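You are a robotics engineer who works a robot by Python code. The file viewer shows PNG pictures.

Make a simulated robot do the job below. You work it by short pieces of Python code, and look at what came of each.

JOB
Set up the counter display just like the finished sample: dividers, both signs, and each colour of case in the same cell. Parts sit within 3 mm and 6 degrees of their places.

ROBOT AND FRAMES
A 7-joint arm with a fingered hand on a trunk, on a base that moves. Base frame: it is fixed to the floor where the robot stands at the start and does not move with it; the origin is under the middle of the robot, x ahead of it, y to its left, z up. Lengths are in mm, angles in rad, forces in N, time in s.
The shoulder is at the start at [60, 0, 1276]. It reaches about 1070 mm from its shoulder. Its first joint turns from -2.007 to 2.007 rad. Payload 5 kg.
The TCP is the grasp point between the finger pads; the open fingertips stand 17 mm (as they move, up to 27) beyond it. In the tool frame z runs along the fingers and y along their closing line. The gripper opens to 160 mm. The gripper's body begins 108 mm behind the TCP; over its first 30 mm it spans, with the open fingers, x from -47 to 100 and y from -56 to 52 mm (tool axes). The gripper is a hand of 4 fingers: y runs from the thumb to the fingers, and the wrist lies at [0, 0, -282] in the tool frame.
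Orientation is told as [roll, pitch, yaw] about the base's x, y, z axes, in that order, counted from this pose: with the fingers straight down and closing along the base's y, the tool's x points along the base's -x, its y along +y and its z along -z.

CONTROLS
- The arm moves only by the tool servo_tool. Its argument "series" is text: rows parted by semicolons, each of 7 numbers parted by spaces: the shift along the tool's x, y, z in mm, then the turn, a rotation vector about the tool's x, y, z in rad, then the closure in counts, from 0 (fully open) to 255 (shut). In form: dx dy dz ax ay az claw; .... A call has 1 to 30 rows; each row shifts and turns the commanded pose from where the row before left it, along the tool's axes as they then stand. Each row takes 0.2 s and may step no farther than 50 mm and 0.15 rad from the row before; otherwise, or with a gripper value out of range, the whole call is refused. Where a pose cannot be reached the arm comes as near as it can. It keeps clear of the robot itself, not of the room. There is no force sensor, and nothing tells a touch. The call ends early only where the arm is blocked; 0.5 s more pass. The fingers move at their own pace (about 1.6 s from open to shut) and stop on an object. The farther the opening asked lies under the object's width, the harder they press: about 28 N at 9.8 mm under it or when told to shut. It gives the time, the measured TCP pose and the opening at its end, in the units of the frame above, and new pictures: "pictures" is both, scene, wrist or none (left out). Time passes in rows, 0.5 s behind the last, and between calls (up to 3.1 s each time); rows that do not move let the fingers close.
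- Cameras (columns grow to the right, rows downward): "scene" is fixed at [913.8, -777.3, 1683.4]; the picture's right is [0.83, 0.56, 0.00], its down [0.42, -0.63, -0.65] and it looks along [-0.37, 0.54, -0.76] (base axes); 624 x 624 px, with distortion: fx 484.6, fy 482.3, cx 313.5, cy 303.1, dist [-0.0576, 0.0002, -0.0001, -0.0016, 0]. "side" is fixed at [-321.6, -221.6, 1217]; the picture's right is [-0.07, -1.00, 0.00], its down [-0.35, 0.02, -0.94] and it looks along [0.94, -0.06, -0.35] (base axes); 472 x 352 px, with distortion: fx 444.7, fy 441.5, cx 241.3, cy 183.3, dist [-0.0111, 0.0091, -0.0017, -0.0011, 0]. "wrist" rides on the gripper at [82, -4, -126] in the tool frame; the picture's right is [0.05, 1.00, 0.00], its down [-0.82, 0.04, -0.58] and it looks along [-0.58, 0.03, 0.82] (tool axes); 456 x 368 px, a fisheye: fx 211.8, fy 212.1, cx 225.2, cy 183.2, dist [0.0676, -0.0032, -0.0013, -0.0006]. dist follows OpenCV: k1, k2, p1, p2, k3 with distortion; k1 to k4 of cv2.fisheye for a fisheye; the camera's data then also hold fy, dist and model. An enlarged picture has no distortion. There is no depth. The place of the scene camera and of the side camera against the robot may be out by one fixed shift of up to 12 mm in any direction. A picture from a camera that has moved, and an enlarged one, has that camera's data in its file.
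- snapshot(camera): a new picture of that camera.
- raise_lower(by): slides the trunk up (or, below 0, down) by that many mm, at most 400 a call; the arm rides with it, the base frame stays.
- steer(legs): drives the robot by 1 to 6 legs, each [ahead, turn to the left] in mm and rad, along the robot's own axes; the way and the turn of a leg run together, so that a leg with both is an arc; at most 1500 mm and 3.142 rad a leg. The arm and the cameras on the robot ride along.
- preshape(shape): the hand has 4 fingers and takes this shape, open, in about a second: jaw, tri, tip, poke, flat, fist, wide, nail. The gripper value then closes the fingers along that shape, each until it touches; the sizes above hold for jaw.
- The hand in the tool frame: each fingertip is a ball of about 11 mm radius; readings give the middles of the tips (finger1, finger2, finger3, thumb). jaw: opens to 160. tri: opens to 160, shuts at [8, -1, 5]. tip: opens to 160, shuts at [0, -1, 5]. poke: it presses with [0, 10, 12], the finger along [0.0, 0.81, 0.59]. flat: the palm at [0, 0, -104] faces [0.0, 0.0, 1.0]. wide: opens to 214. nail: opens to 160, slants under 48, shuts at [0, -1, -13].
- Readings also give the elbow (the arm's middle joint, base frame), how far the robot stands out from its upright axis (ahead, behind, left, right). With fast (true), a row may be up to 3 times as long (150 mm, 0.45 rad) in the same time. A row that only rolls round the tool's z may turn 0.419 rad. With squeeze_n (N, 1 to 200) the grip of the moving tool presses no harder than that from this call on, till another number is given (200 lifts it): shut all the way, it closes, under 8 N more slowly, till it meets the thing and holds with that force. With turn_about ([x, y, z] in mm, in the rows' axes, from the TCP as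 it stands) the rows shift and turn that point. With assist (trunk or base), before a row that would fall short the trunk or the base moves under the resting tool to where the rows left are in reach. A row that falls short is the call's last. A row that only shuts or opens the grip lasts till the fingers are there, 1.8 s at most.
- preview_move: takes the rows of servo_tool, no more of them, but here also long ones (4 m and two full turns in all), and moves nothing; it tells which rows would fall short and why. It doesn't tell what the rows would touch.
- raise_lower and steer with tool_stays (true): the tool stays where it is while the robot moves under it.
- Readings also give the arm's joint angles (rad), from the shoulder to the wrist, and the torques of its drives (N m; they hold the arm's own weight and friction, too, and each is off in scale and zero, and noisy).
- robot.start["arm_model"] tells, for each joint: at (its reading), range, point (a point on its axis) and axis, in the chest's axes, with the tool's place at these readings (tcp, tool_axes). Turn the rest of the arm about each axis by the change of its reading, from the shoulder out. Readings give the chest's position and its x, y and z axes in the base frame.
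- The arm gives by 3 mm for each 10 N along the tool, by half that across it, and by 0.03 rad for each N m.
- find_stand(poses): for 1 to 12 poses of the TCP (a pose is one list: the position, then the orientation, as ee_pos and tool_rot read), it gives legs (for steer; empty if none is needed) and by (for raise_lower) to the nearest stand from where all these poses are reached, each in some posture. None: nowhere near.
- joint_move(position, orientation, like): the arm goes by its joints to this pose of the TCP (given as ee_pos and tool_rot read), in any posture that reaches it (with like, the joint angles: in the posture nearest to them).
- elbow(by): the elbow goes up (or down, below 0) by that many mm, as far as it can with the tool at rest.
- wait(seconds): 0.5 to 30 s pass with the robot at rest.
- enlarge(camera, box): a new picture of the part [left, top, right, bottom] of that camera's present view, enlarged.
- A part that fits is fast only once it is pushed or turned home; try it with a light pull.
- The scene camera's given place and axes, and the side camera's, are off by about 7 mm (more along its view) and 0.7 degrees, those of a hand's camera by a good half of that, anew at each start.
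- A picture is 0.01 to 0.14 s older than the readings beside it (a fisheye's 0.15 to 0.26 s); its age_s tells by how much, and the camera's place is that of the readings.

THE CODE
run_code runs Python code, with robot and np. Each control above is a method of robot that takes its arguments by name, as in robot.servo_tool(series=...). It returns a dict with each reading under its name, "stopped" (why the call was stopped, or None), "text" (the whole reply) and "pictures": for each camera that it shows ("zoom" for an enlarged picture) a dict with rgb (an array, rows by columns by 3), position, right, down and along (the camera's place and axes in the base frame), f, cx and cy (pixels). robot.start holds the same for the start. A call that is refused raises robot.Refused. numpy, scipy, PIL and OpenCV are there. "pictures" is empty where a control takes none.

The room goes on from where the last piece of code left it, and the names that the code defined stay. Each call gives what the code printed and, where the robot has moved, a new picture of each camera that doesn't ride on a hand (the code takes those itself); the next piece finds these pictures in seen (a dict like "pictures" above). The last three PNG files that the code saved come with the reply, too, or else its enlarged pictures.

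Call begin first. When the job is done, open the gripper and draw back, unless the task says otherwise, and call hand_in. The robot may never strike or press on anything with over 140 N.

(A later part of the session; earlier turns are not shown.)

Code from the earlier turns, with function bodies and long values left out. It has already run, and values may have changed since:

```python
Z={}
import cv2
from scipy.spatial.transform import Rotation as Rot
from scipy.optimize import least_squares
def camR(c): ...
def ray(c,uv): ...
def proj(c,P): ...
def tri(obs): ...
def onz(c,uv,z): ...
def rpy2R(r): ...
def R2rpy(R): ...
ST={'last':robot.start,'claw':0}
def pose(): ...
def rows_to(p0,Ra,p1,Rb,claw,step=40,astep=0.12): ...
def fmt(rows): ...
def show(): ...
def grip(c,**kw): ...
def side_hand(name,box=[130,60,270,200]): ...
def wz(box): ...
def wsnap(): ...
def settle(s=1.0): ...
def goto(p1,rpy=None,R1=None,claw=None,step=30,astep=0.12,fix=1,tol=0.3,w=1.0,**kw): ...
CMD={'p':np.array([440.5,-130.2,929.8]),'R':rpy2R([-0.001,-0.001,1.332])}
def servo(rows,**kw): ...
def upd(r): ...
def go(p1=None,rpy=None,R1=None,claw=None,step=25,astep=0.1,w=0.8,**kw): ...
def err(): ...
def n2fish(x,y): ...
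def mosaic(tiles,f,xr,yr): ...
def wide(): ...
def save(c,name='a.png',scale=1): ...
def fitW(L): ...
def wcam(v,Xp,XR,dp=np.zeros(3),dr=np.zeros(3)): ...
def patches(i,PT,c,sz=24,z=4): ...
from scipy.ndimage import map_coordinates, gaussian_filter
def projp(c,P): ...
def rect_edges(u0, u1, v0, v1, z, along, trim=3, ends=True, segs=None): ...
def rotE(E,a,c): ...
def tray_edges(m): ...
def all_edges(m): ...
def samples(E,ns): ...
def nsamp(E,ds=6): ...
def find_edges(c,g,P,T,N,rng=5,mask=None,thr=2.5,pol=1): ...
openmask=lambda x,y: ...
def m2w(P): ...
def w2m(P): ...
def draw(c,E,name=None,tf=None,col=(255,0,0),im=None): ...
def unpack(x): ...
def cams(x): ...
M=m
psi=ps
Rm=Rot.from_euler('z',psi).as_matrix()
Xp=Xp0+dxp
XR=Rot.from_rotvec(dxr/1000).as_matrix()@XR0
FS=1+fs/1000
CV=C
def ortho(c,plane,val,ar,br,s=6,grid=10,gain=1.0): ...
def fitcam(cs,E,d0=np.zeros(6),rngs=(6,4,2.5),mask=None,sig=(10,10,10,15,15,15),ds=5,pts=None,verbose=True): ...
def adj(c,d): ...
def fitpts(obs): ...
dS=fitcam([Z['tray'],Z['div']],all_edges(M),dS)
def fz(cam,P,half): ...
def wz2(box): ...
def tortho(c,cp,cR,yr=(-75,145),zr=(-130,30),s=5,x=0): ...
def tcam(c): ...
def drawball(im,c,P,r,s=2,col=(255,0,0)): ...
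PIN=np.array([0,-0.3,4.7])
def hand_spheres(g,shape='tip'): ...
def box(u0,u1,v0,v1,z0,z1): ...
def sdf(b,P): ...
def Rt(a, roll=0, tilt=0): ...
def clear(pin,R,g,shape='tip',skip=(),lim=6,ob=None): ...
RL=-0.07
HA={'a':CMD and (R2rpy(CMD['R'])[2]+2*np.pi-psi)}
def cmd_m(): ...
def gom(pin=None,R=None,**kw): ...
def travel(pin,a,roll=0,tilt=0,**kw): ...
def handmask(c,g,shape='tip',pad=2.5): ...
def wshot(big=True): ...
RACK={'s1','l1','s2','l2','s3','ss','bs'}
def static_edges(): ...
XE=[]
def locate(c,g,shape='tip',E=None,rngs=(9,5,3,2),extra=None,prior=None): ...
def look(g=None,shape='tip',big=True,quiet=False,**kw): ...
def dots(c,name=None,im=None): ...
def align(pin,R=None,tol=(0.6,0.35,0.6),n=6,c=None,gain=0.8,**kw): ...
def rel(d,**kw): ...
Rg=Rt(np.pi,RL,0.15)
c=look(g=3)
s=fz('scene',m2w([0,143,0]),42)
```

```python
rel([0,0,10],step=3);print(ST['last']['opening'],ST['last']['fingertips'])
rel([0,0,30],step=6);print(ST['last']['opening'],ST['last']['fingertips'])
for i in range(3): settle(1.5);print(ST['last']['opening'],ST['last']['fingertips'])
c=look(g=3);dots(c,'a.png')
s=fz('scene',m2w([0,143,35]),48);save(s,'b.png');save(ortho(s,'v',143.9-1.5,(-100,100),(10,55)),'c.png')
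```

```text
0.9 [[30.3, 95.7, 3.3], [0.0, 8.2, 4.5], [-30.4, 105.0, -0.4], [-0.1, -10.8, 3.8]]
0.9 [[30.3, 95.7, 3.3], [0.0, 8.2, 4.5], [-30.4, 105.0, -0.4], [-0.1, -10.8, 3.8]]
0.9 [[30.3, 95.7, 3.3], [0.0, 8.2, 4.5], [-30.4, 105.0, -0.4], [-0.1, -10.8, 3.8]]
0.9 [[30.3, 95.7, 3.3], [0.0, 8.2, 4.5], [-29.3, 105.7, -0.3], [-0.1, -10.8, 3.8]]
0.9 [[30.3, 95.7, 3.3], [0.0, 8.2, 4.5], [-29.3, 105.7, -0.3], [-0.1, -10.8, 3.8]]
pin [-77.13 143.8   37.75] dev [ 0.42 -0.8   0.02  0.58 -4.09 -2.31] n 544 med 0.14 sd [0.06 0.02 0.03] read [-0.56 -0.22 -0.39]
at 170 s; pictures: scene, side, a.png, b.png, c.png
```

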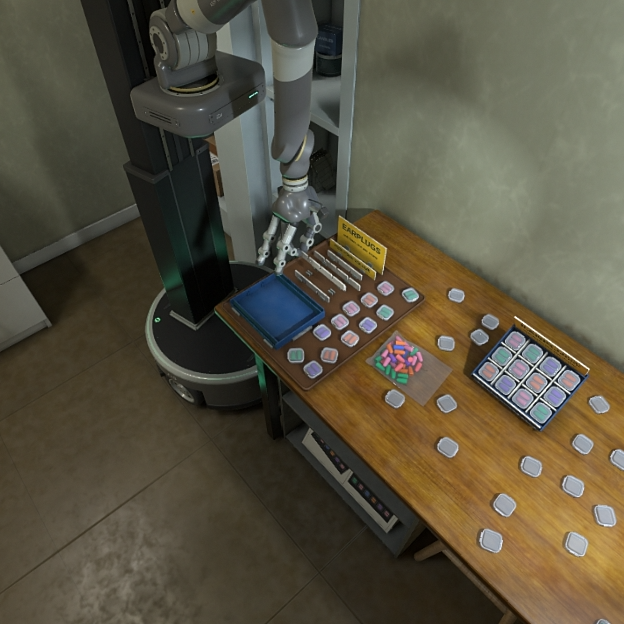

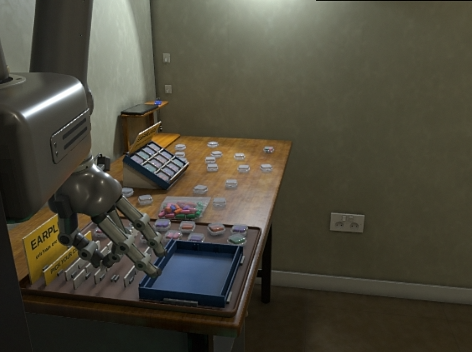

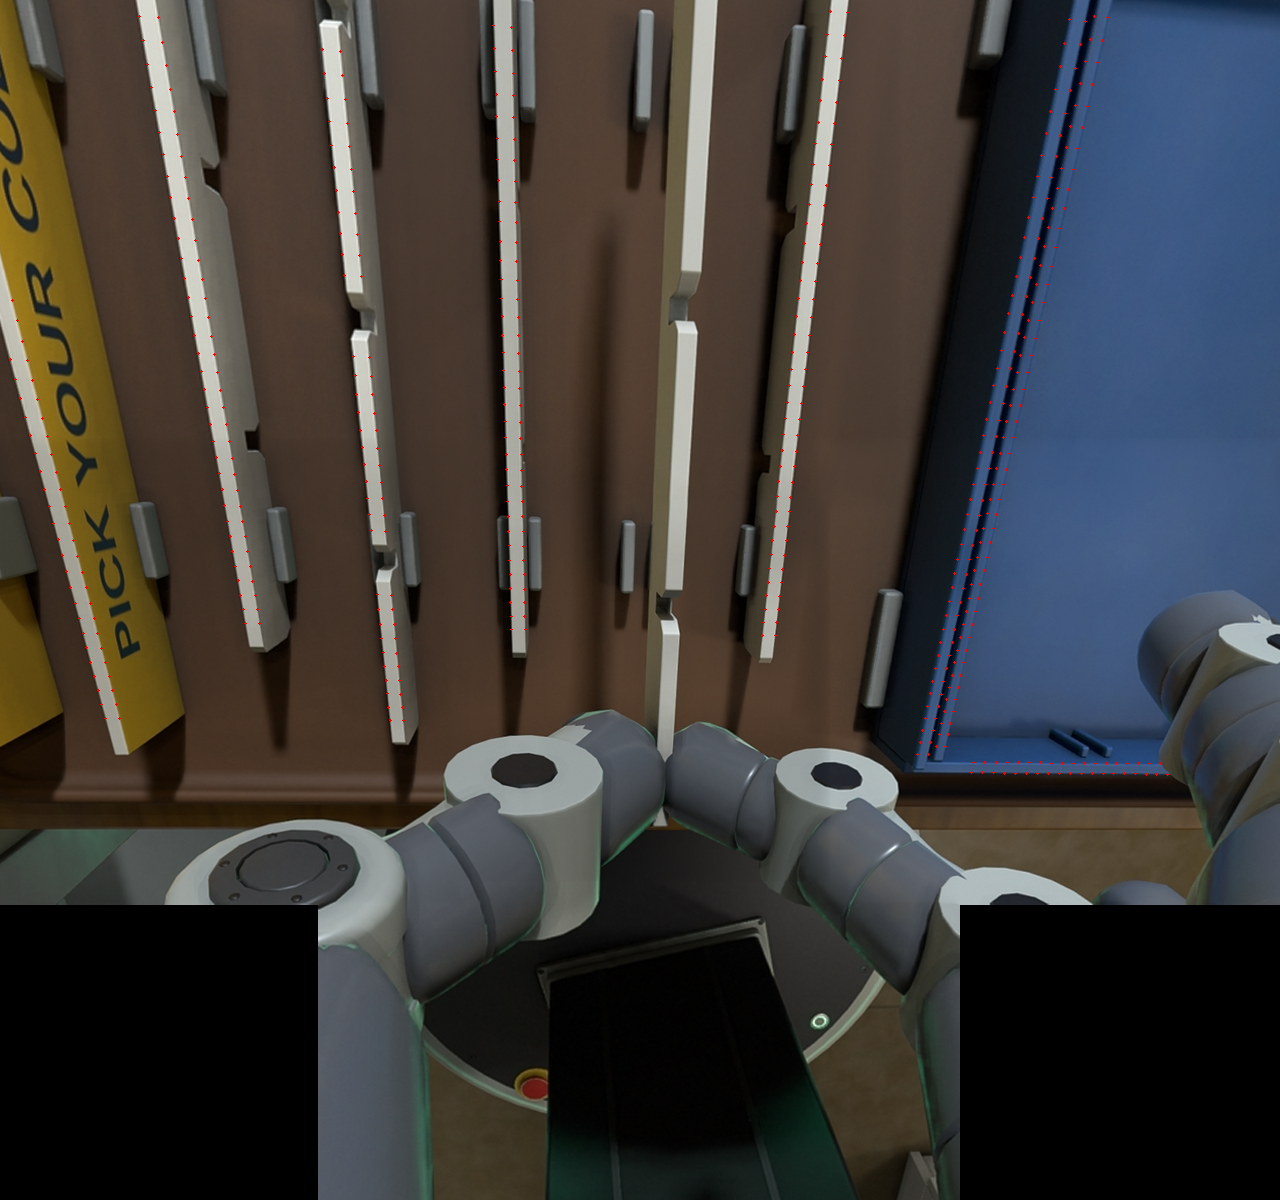

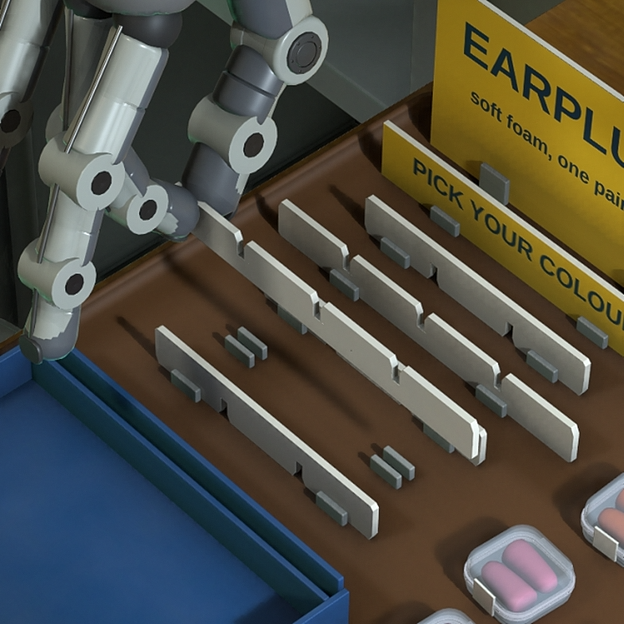

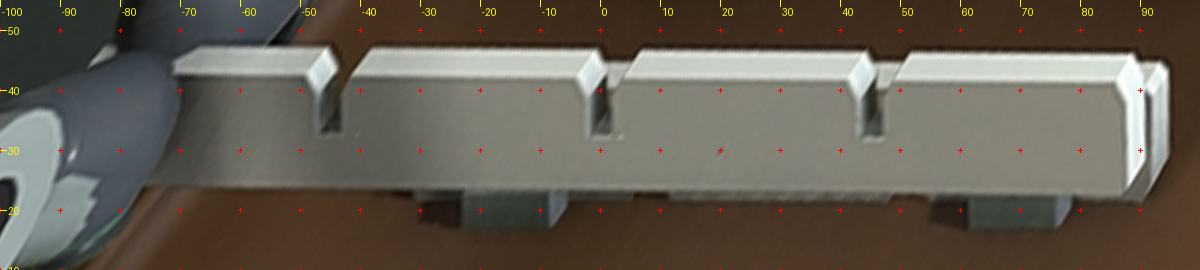

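```python
def outline(kind):
    if kind=='long':
        p=[(-88,-20),(88,-20),(88,-3.3),(86,0)]
        for s in(45,0,-45): p+=[(s+3.6,0),(s+2,-3),(s+2,-10.3),(s-2,-10.3),(s-2,-3),(s-3.6,0)]
        return p+[(-86,0),(-88,-3.3)]
    if kind=='short':
        p=[(-63.8,-20)]
        for s in(-22.5,22.5): p+=[(s-3.5,-20),(s-2,-17),(s-2,-9.7),(s+2,-9.7),(s+2,-17),(s+3.5,-20)]
        return p+[(63.8,-20),(65.3,-17),(65.3,-2),(64,0),(-64,0),(-65.3,-2),(-65.3,-17)]
    h=95 if kind=='bs' else 30
    return [(-86,-h),(86,-h),(86,0),(-86,0)]
def part_edges(kind,camp,th=3.05):
    p=outline(kind);E=[]
    for (a,b) in zip(p,p[1:]+p[:1]):
        a=np.array([a[0],0,a[1]],float);b=np.array([b[0],0,b[1]],float);t=b-a;L=np.linalg.norm(t);t/=L;n=np.array([t[2],0,-t[0]])
        rim=n@(camp-(a+b)/2)>0.12*np.linalg.norm(camp-(a+b)/2)
        inner=max(abs(a[0]),abs(b[0]))<55 and L<15
        for s in(-1,1):
            face=s*camp[1]>th/2+0.03*np.linalg.norm(camp-(a+b)/2)
            if L>3.9 and (face or (rim and not inner)):
                o=np.array([0,s*th/2,0]);E.append((a+t*1.2+o,b-t*1.2+o,-n if not rim else (0,-s,0)))
        if rim and abs(n[2])>.99 and L>15 and n[2]>0:
            for e,sg in((a,1),(b,-1)): E.append((e+[0,-.6,0],e+[0,.6,0],t*sg))
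    return E
def maskf(m):
    H,Wd=m.shape;return lambda x,y:m[np.clip(y,0,H-1).astype(int),np.clip(x,0,Wd-1).astype(int)]>0
def fixmask(c,pin,R,g,shape='tip',pad=2):
    S,nm=hand_spheres(g,shape);P=m2w((S[:,:3]-PIN)@R.T+pin);uv=projp(c,P);D=(P-c['position'])@c['along'];m=np.zeros(c['rgb'].shape[:2],np.uint8)
    for a,d,s in zip(uv,D,S): cv2.circle(m,(int(a[0]),int(a[1])),int((s[3]+pad)*c['f']/d),1,-1)
    return m
def fitpart(kind,p0,Rp,cams,rngs=(6,4,2.5,2),sig=(1.5,1,1,40,20,20),zmin=None,quiet=False):
    d=np.zeros(6);gs=[gaussian_filter(c['rgb'].astype(np.float32)@np.array([.3,.3,.4],np.float32),.6) for c in cams]
    pose_=lambda d:(p0+d[:3],Rp@Rot.from_rotvec(d[3:]/1000).as_matrix())
    SS=[]
    for c in cams:
        E=part_edges(kind,Rp.T@(w2m(c['position'])-p0));P,T,N=samples(E,nsamp(E,2.5))
        if zmin is not None: k=(P@Rp.T+p0)[:,2]>zmin;P,T,N=P[k],T[k],N[k]
        SS.append((P,T,N))
    for rng in rngs:
        p,R=pose_(d);F=[find_edges(c,g,m2w(P@R.T+p),T@R.T@Rm.T,N@R.T@Rm.T,rng,maskf(c['mask']) if 'mask' in c else None,thr=4,pol=0) for c,g,(P,T,N) in zip(cams,gs,SS)]
        def res(d):
            p,R=pose_(d);r=np.concatenate([np.sum((projp(c,m2w(P[ok]@R.T+p))-q[ok])*n[ok],1) for c,(P,T,N),(ok,q,n,o) in zip(cams,SS,F)])
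            return np.r_[r/np.sqrt(1+(r/.8)**2)**.7,d/np.array(sig)*.5]
        d=least_squares(res,d,max_nfev=15).x
    p,R=pose_(d)
    if not quiet: print('part',p,'rot',Rot.from_matrix(R).as_euler('xyz')*1000,'d',d,[int(f[0].sum()) for f in F],[round(float(np.median(np.abs(f[3][f[0]]))),2) if f[0].any() else None for f in F])
    return p,R
def drawpart(c,kind,p,R,im=None): return draw(c,part_edges(kind,R.T@(w2m(c['position'])-p)),tf=lambda P:m2w(P@R.T+p),im=im)
s['mask']=fixmask(s,c['pin'],c['R'],3)
pp,pR=fitpart('long',np.array([0,143.9,42.]),np.eye(3),[c,s])
save(drawpart(c,'long',pp,pR)[:900,400:900],'a.png');save(drawpart(s,'long',pp,pR),'b.png',1.5)
HP=(c['R'].T@(pp-c['pin']),c['R'].T@pR)
# rib positions from the close views
save(np.vstack([ortho(CV[i],'z',-4,(u-12,u+12),(-35,35),s=14,grid=5,gain=1.6).transpose(1,0,2)[::-1] if 0 else np.rot90(ortho(CV[i],'z',-4,(u-8,u+8),(-35,35),s=14,grid=5,gain=1.6),-1) for i,u in((10,-87),(7,-87),(4,87),(1,87))]),'c.png')
```

```text
part [ -0.42 143.98  42.15] rot [33.3  11.67  1.58] d [-0.42  0.08  0.15 33.29 11.7   1.39] [116, 176] [0.18, 0.14]
at 170 s; pictures: a.png, b.png, c.png
```

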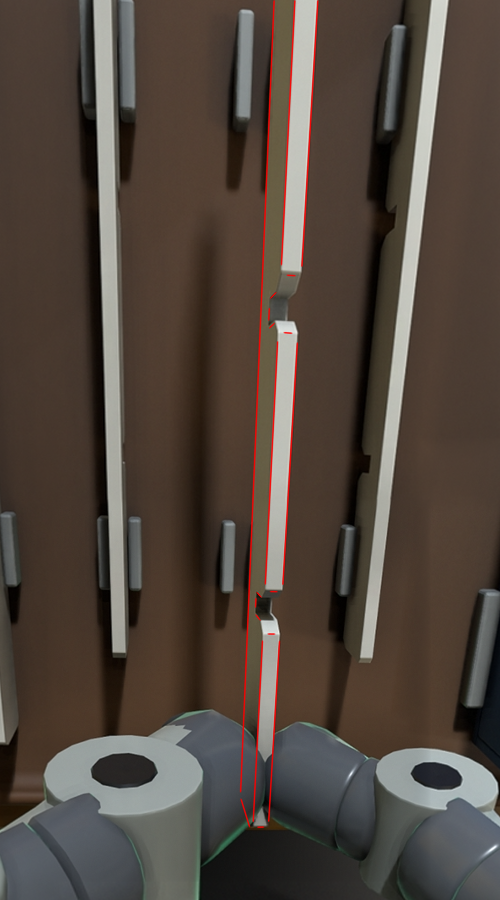

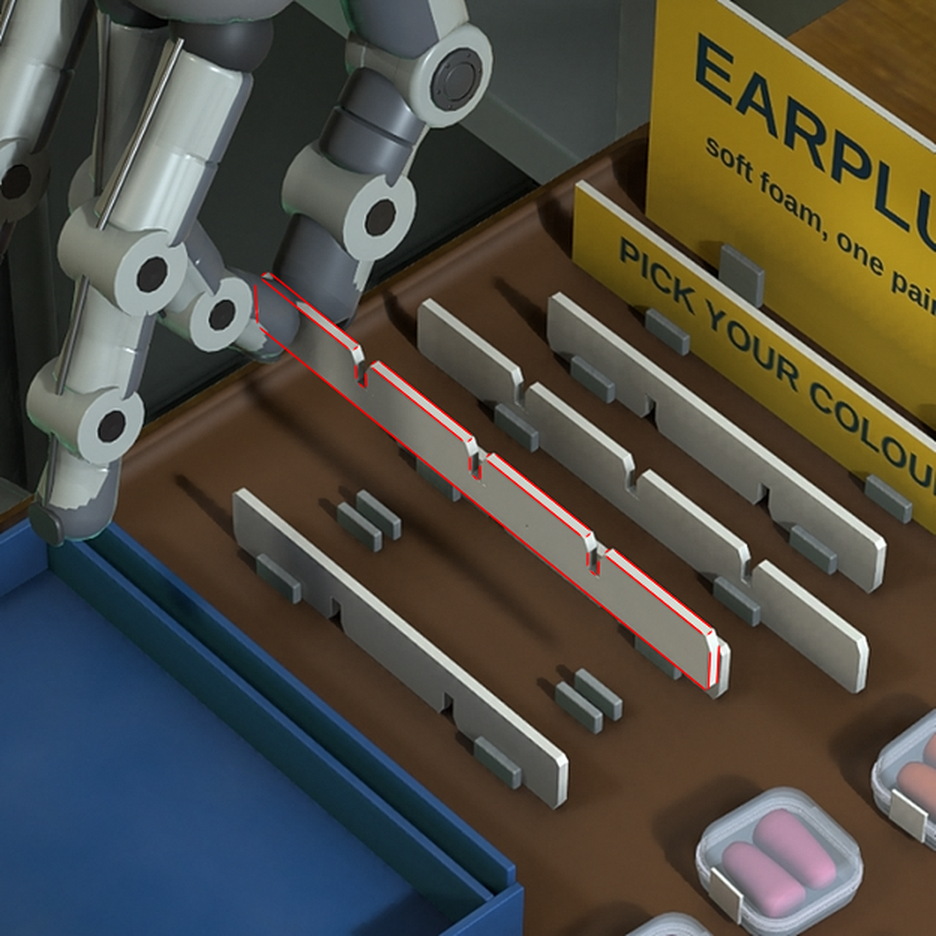

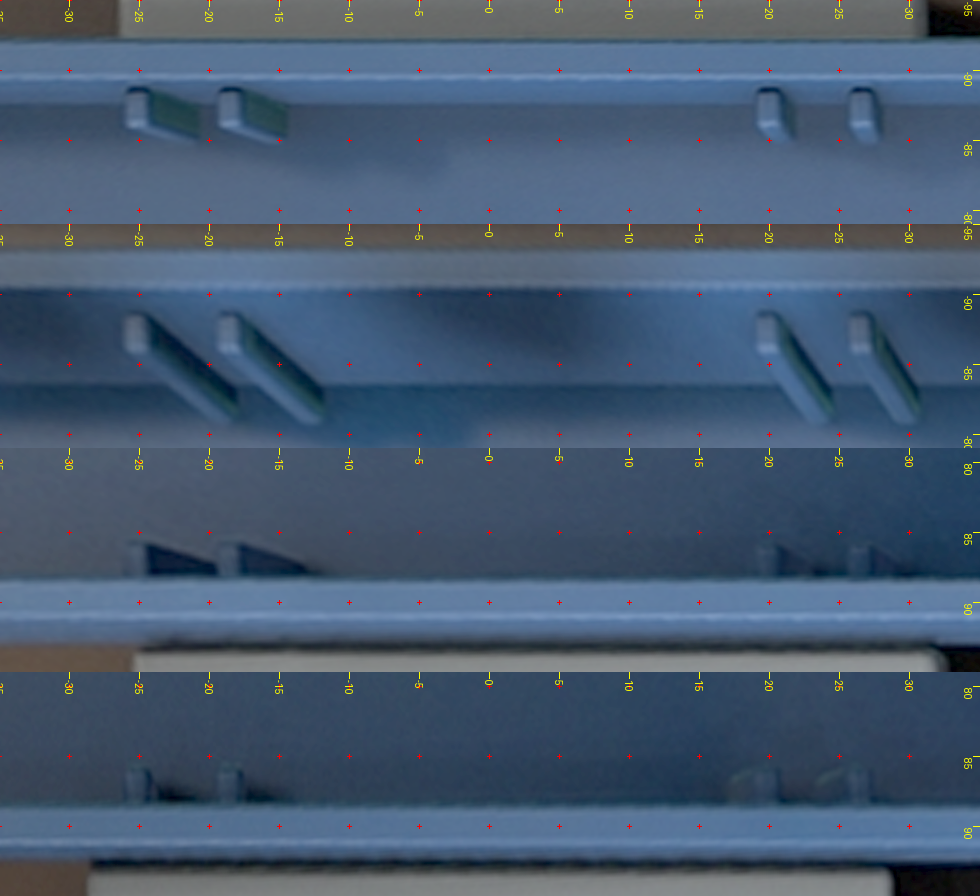

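```python
def seepart(kind,shape='tip',half=48,zmin=None,g=3,quiet=True,usescene=True,**kw):
    global HP,LC,LS
    c=look(g=g,shape=shape,quiet=True,**kw);p0=c['pin']+c['R']@HP[0];R0_=c['R']@HP[1];cams=[c]
    if usescene:
        s=fz('scene',m2w(p0+R0_@[0,0,-10 if kind!='bs' else -45]),half);s['mask']=fixmask(s,c['pin'],c['R'],g,shape);cams.append(s);LS=s
    p,R=fitpart(kind,p0,R0_,cams,rngs=(4,2.5,2),sig=(.6,.6,.6,15,8,8),zmin=zmin,quiet=quiet);LC=c
    old=HP;HP=(c['R'].T@(p-c['pin']),c['R'].T@R)
    print(' part',p,'rot',Rot.from_matrix(R).as_euler('xyz')*1000,'pin',c['pin'],'slip',HP[0]-old[0],'n',c['n_ok'],'%.2f'%c['med'])
    return p,R,c
def movepart(p,R,pt,Rt_,pin,gain=1,**kw):
    dR=Rot.from_rotvec(Rot.from_matrix(Rt_@R.T).as_rotvec()*gain).as_matrix();p0,Rc=cmd_m()
    new=p+(np.array(pt)-p)*gain+dR@(pin-p)
    return gom(p0+(new-pin),dR@Rc,**kw)
def alignpart(kind,pt,Rt_,tol=(.5,.4,.8),rtol=(15,12,3.5),n=6,**kw):
    for i in range(n+1):
        p,R,c=seepart(kind,**kw);e=np.array(pt)-p;er=Rot.from_matrix(Rt_@R.T).as_rotvec()*1000
        if (np.all(np.abs(e)<tol) and np.all(np.abs(er)<rtol)) or i==n: break
        assert np.linalg.norm(e)<6
        movepart(p,R,pt,Rt_,c['pin'],gain=0.9 if i==0 else 0.6,w=0.6,step=5)
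    return p,R,c
Ry=lambda a:Rot.from_euler('y',a).as_matrix()
movepart(pp,pR,[0,23.2,42],Ry(.008),c['pin'],step=12)
pp,pR,c=seepart('long')
movepart(pp,pR,[0,23.2,24],Ry(.008),c['pin'],step=5)
pp,pR,c=alignpart('long',[0,23.2,24],Ry(.008))
save(dots(c,im=drawpart(c,'long',pp,pR)),'a.png');save(drawpart(LS,'long',pp,pR),'b.png',1.5);print(ST['last']['fingertips'])
```

```text
part [ 0.05 22.31 43.09] rot [ 8.74 11.96  3.92] pin [-77.05  21.99  38.47] slip [ 0.42  0.07 -0.03] n 341 0.29
 part [-0.27 23.59 22.83] rot [3.35 6.63 3.74] pin [-77.3   23.27  17.82] slip [-0.06  0.    0.01] n 307 0.25
 part [ 1.35 22.87 23.64] rot [ 1.05  7.06 -4.76] pin [-75.72  23.2   18.63] slip [ 0.04 -0.   -0.01] n 306 0.25
 part [-0.13 22.89 23.39] rot [ 0.27  6.94 -4.85] pin [-77.17  23.24  18.44] slip [-0.03  0.01  0.05] n 307 0.19
 part [-0.11 23.25 23.83] rot [-2.1  11.31  2.97] pin [-77.27  22.94  19.03] slip [ 0.12 -0.02 -0.12] n 317 0.28
[[30.3, 95.7, 3.3], [0.0, 8.2, 4.5], [-29.3, 105.7, -0.3], [-0.1, -10.8, 3.8]]
at 179 s; pictures: scene, side, a.png, b.png
```

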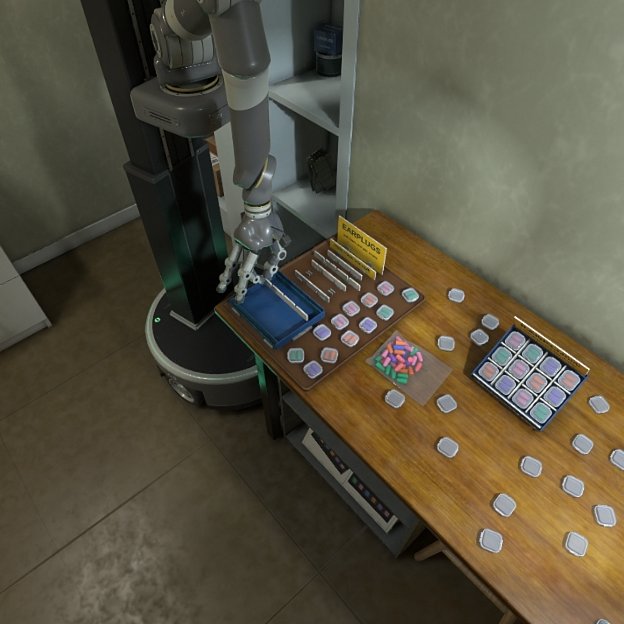

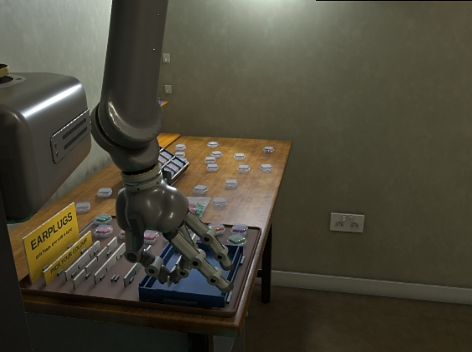

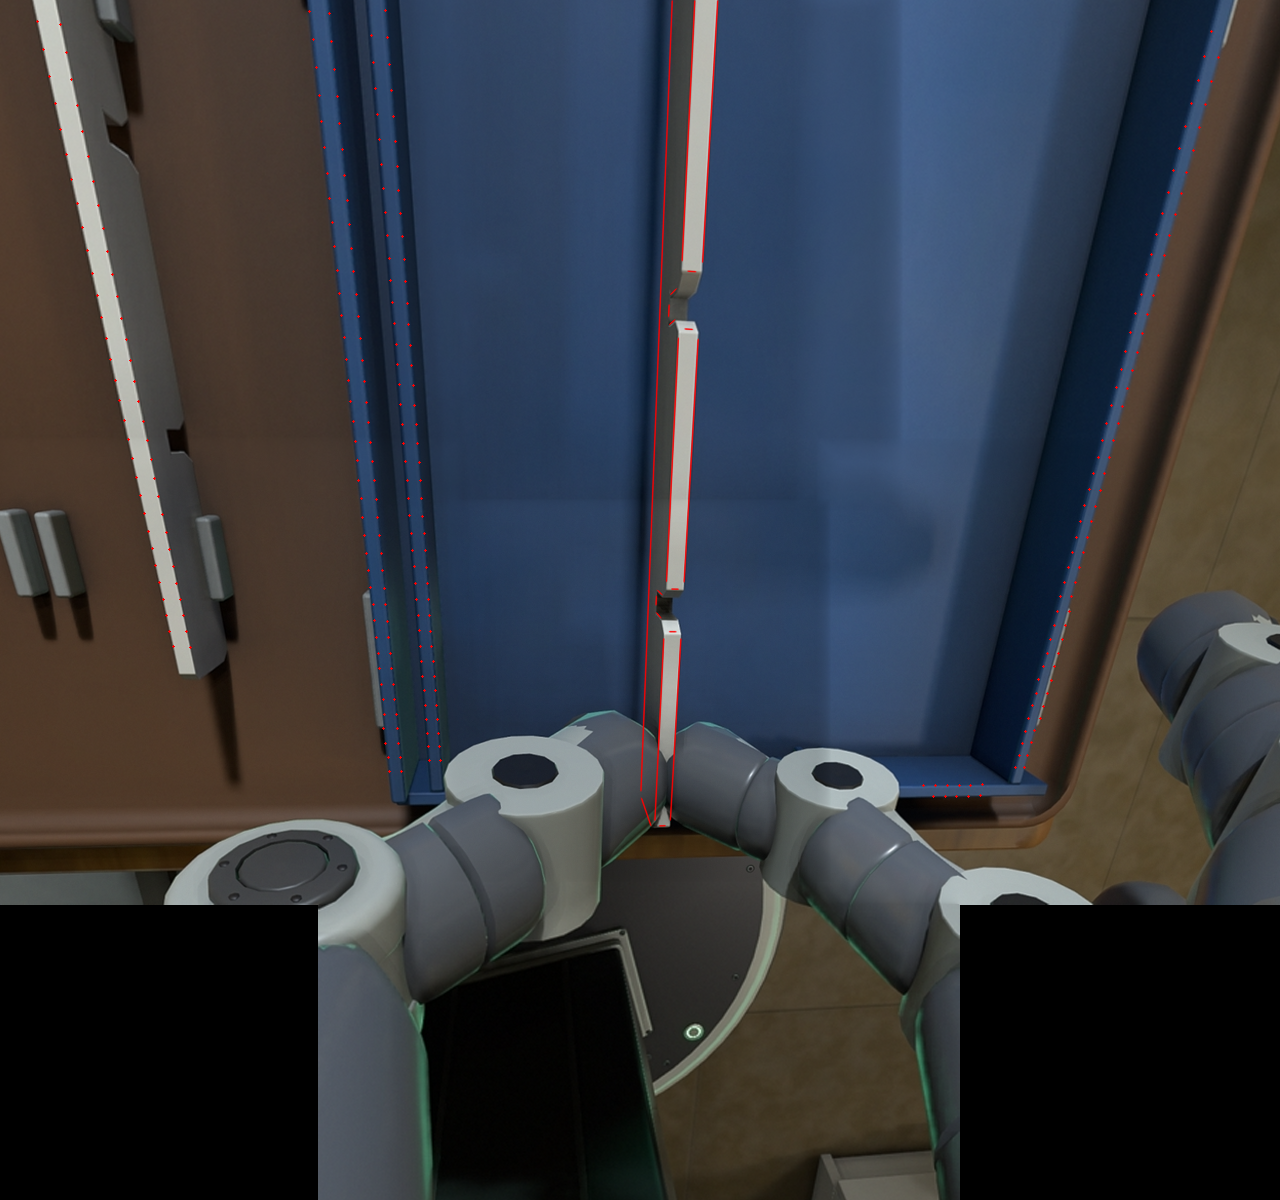

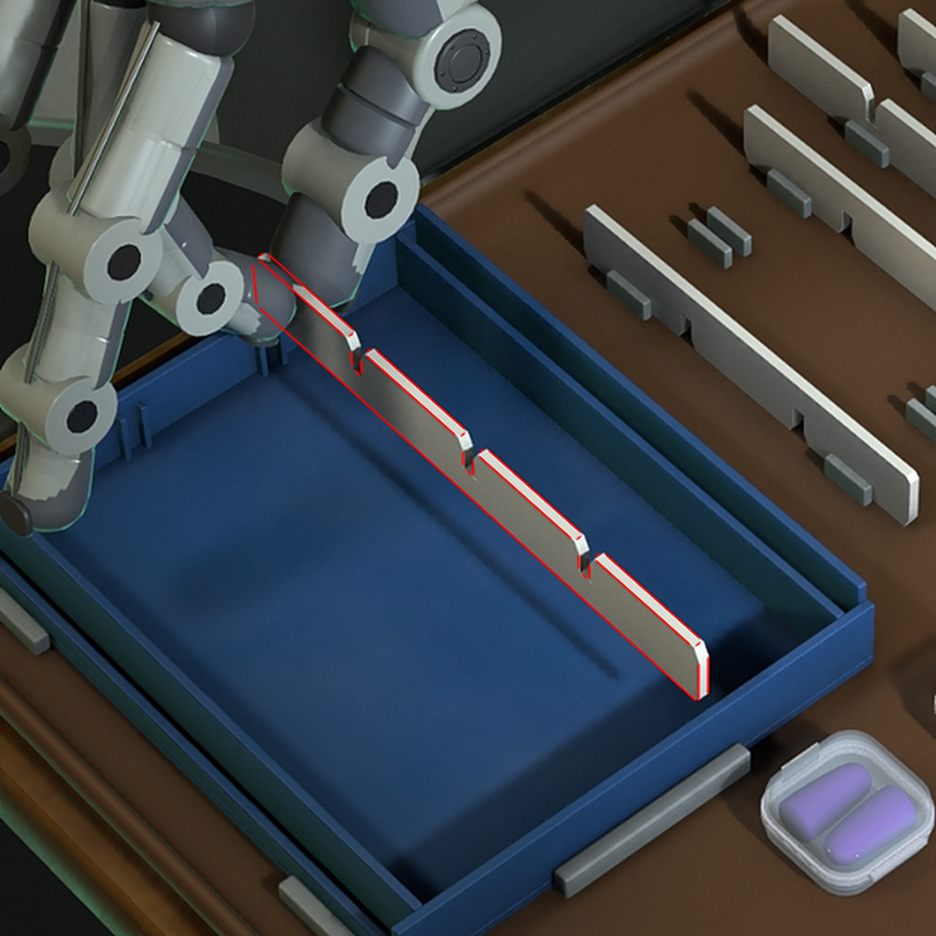

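```python
rel([0,0,-5.5],step=2)
pp,pR,c=alignpart('long',[0,23.2,18.3],Ry(.009),tol=(.7,.45,1),rtol=(15,15,4),n=3)
rel([0,0,-6],step=1.5)
pp,pR,c=seepart('long',zmin=0)
save(drawpart(LS,'long',pp,pR),'b.png',1.5);save(fz('side',m2w([80,23,0]),40),'c.png',2)
```

```text
part [-0.49 23.78 18.66] rot [-5.02 11.06  2.8 ] pin [-77.62  23.48  13.89] slip [-0.03  0.01  0.07] n 309 0.20
 part [ 1.02 23.99 19.07] rot [1.87 6.86 3.83] pin [-76.12  23.65  13.92] slip [ 0.03 -0.04 -0.02] n 310 0.31
 part [-0.37 23.18 18.93] rot [ 1.23  7.46 -4.68] pin [-77.55  23.5   13.96] slip [0.02 0.03 0.04] n 310 0.26
 part [ 0.5  22.48 18.88] rot [ 1.07  7.92 -4.39] pin [-76.64  22.77  13.89] slip [-0.03  0.   -0.01] n 309 0.27
 part [-0.18 22.74 11.8 ] rot [ 5.2   8.38 -4.11] pin [-77.28  22.98   7.03] slip [-0.08 -0.04  0.1 ] n 290 0.19
at 186 s; pictures: scene, side, b.png, c.png
```

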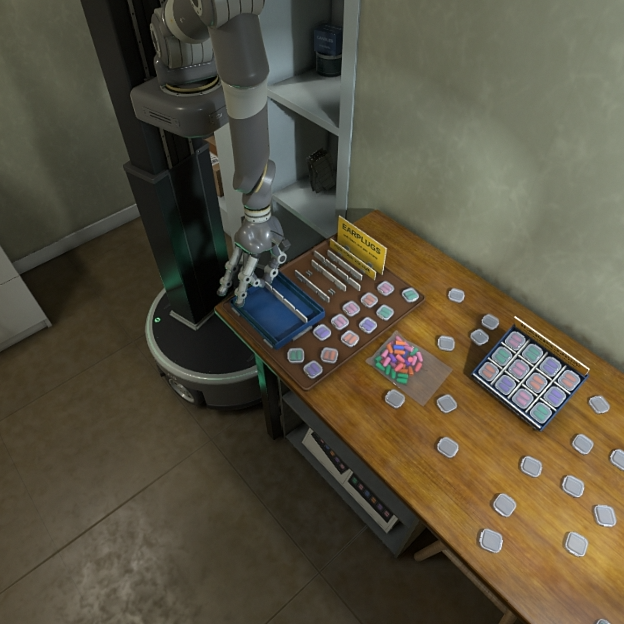

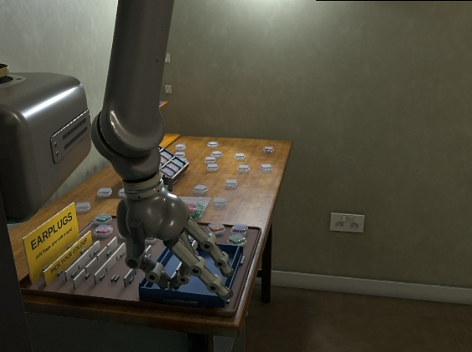

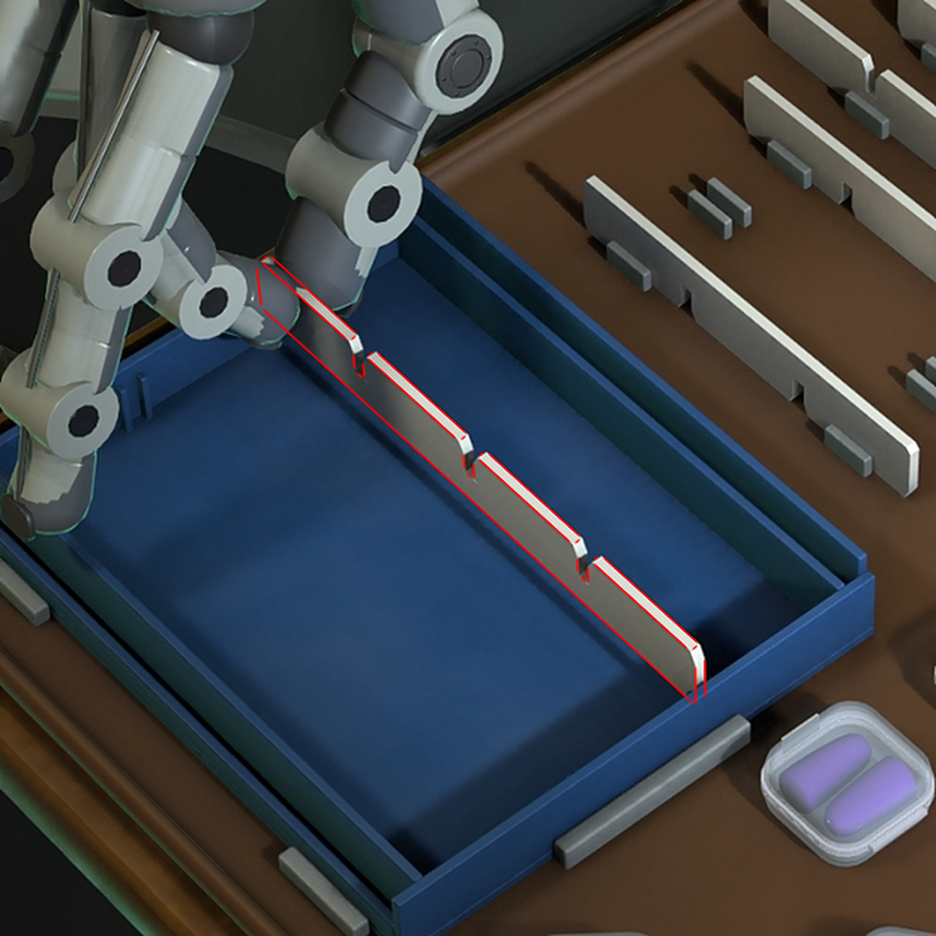

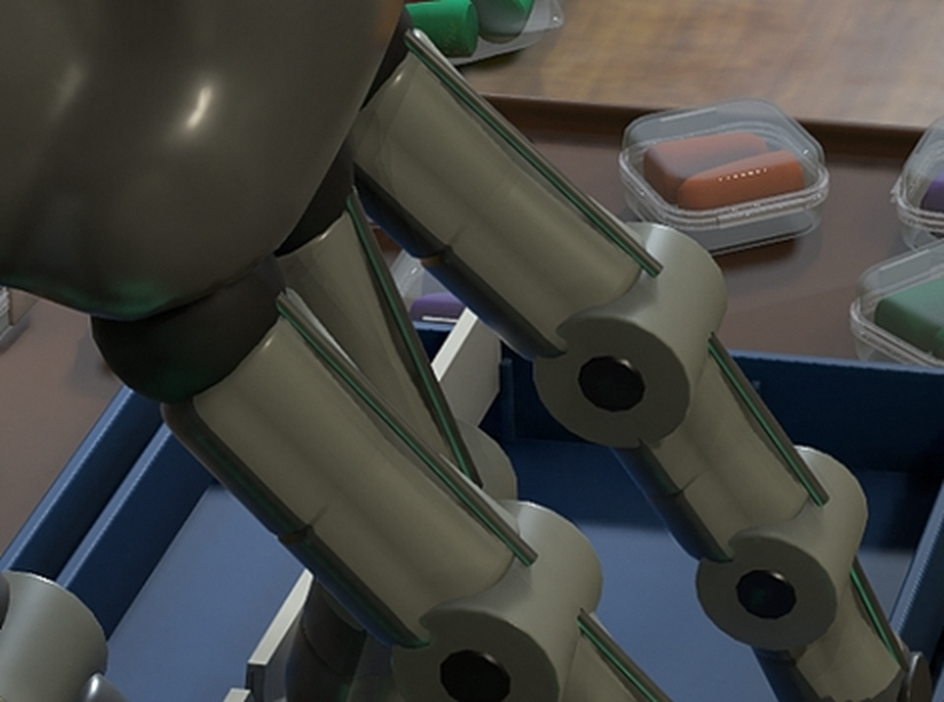

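```python
rel([0.3,0.2,-7],step=1.5)
pp,pR,c=seepart('long',zmin=0)
grip(241);settle(.6);print(ST['last']['opening'],ST['last']['fingertips'])
rel([0,0,15],step=4,w=0);rel([0,0,35],step=12)
c=look();s=fz('scene',m2w([0,23,0]),48);s['mask']=fixmask(s,c['pin'],c['R'],8)
pp,pR=fitpart('long',np.array([0,23.2,0.]),np.eye(3),[c,s],zmin=-11)
save(drawpart(c,'long',pp,pR),'a.png');save(s,'b.png',1.5);print(ST['last']['fingertips'])
```

```text
part [ 0.83 23.23  4.89] rot [17.3   6.41 -5.53] pin [-75.72  23.59  -0.05] slip [-0.51  0.   -0.29] n 273 0.28
9.9 [[30.3, 95.7, 3.3], [0.2, 11.7, 5.1], [-30.4, 105.3, 1.0], [0.0, -15.6, 3.4]]
pin [-75.96  24.15  50.95] dev [ 1.5  -0.26  0.85  7.72 -8.99 -6.56] n 362 med 0.28 sd [0.07 0.04 0.06] read [-0.2  -1.54 -0.4 ]
part [ 0.27 22.98  1.25] rot [ 9.61  0.04 -3.4 ] d [ 0.27 -0.22  1.25  9.61  0.02 -3.4 ] [92, 127] [0.1, 0.03]
[[30.0, 121.1, -12.7], [0.0, 14.2, 5.8], [-30.0, 122.1, -12.6], [-0.1, -16.9, 3.2]]
at 193 s; pictures: scene, side, a.png, b.png
```

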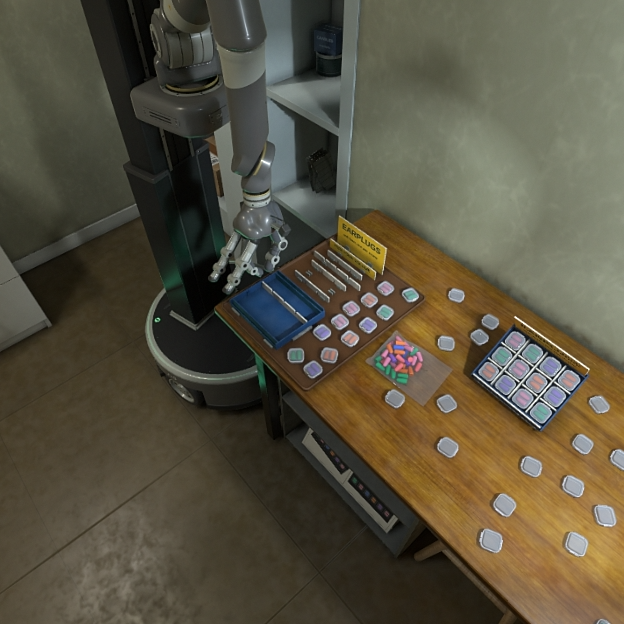

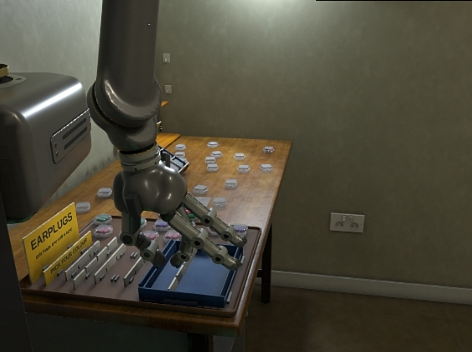

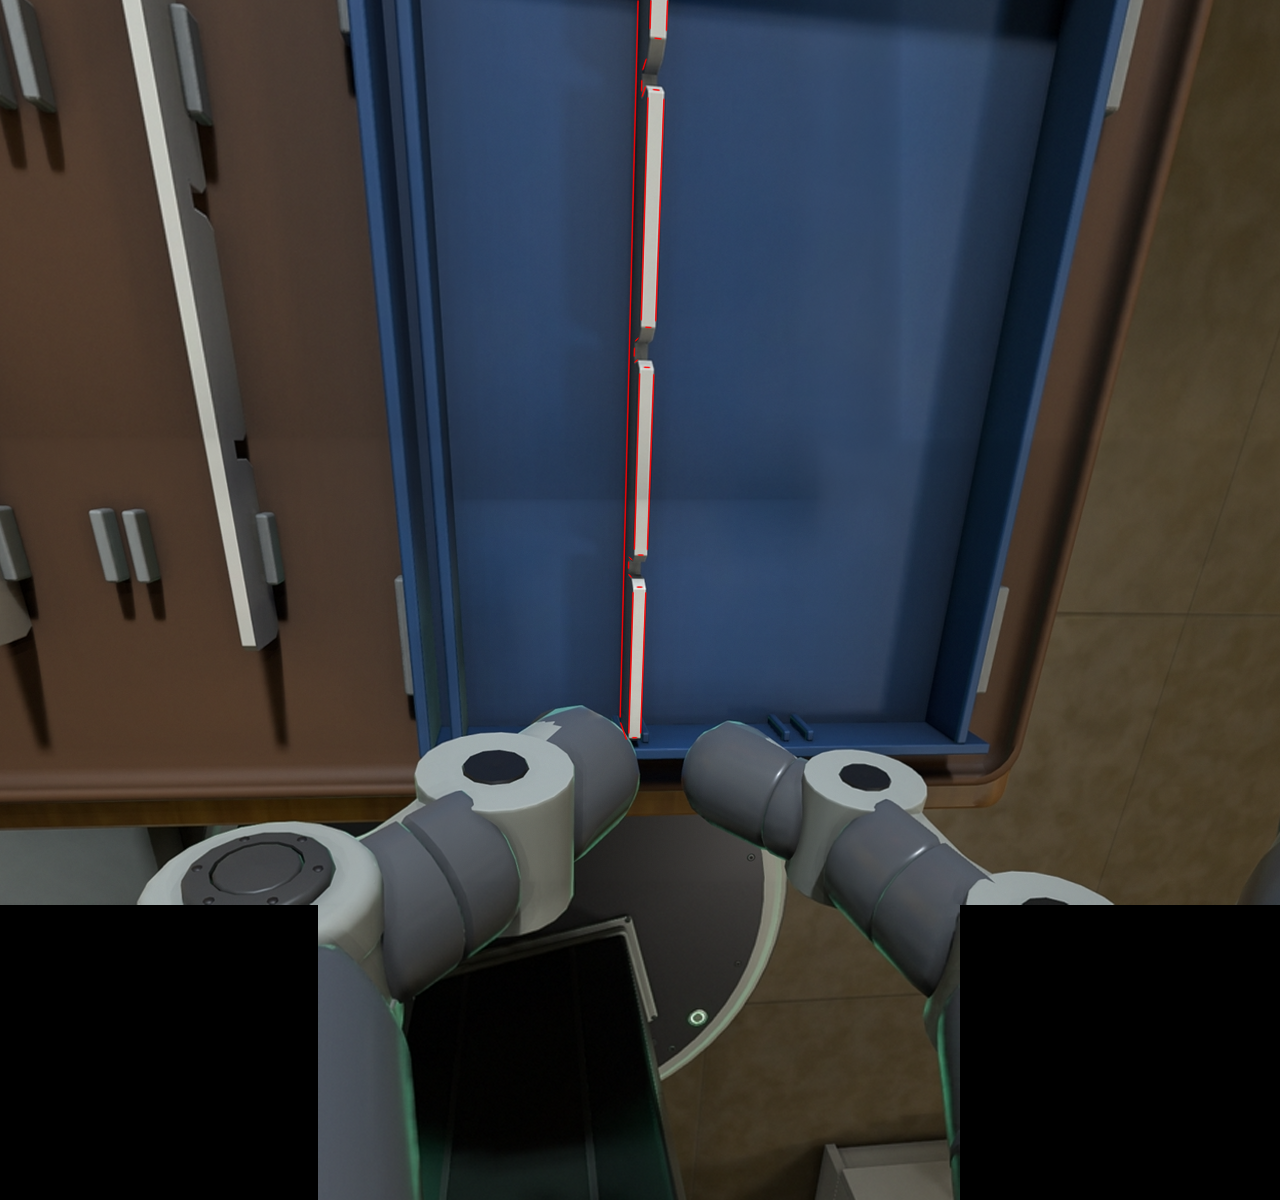

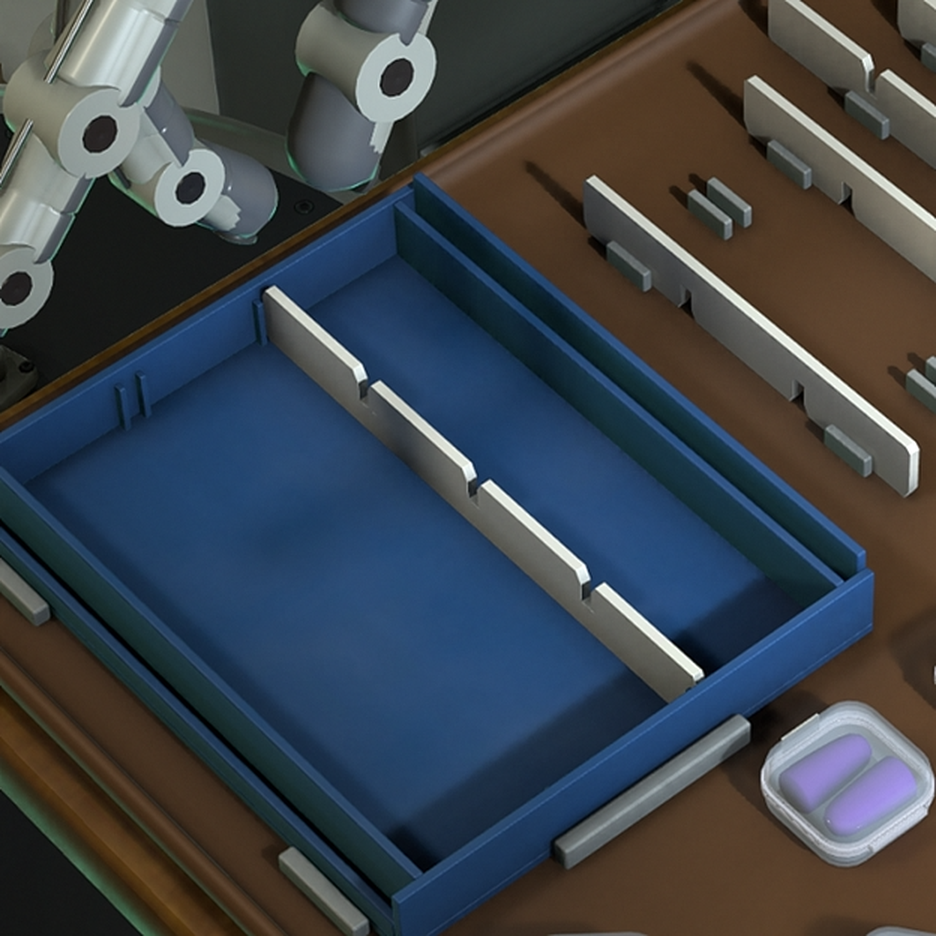

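```python
t2=robot.enlarge(camera='scene',box=[222,258,332,368])['pictures']['zoom']
d=np.abs(t2['rgb'].astype(float)-Z['tray']['rgb']).sum(2);save(np.clip(d*3,0,255).astype(np.uint8),'a.png',1.5)
_=fitcam([Z['tray']],tray_edges(M),dS,sig=(1,1,1,.01,.01,.01))
for sq in(200,20,8):
    grip(255,squeeze_n=sq);print(sq,ST['last']['opening'],ST['last']['fingertips']);settle(2);print(sq,ST['last']['opening'],ST['last']['fingertips'])
    grip(235);settle(1);print('  open',ST['last']['opening'],ST['last']['fingertips'])
```

```text
fit [16.82  1.76 -3.78  0.   -0.   -0.  ] [300] [0.59]
200 0.1 [[29.9, 118.0, -9.1], [-0.1, 7.1, 6.0], [-30.2, 115.7, -7.3], [-0.1, -8.9, 3.6]]
200 0.1 [[30.0, 95.2, 5.3], [-0.1, 7.1, 6.0], [-30.1, 105.1, 0.7], [-0.1, -8.9, 3.6]]
  open 11.3 [[30.0, 122.7, -13.5], [0.0, 16.3, 5.8], [-29.4, 124.4, -14.7], [0.1, -18.0, 3.8]]
20 0.1 [[30.3, 117.2, -7.9], [0.3, 6.6, 5.9], [-30.2, 118.8, -10.9], [-0.3, -9.5, 4.1]]
20 0.1 [[29.6, 94.3, 5.5], [0.3, 6.6, 5.9], [-30.6, 94.1, 4.3], [0.0, -9.1, 3.6]]
  open 12.5 [[30.5, 124.3, -14.3], [-0.4, 17.1, 5.5], [-30.2, 124.2, -14.3], [-0.4, -19.6, 4.2]]
8 0.3 [[30.1, 118.4, -9.6], [-0.7, 7.7, 6.0], [-30.7, 119.6, -10.6], [0.7, -10.0, 4.3]]
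8 0.3 [[29.8, 93.5, 5.2], [-0.7, 7.7, 6.0], [-30.2, 94.8, 5.6], [0.7, -10.0, 4.3]]
  open 11.9 [[30.1, 125.1, -14.4], [0.4, 15.7, 7.3], [-29.7, 122.3, -12.4], [-0.2, -19.0, 3.3]]
at 208 s; pictures: scene, side, a.png
```

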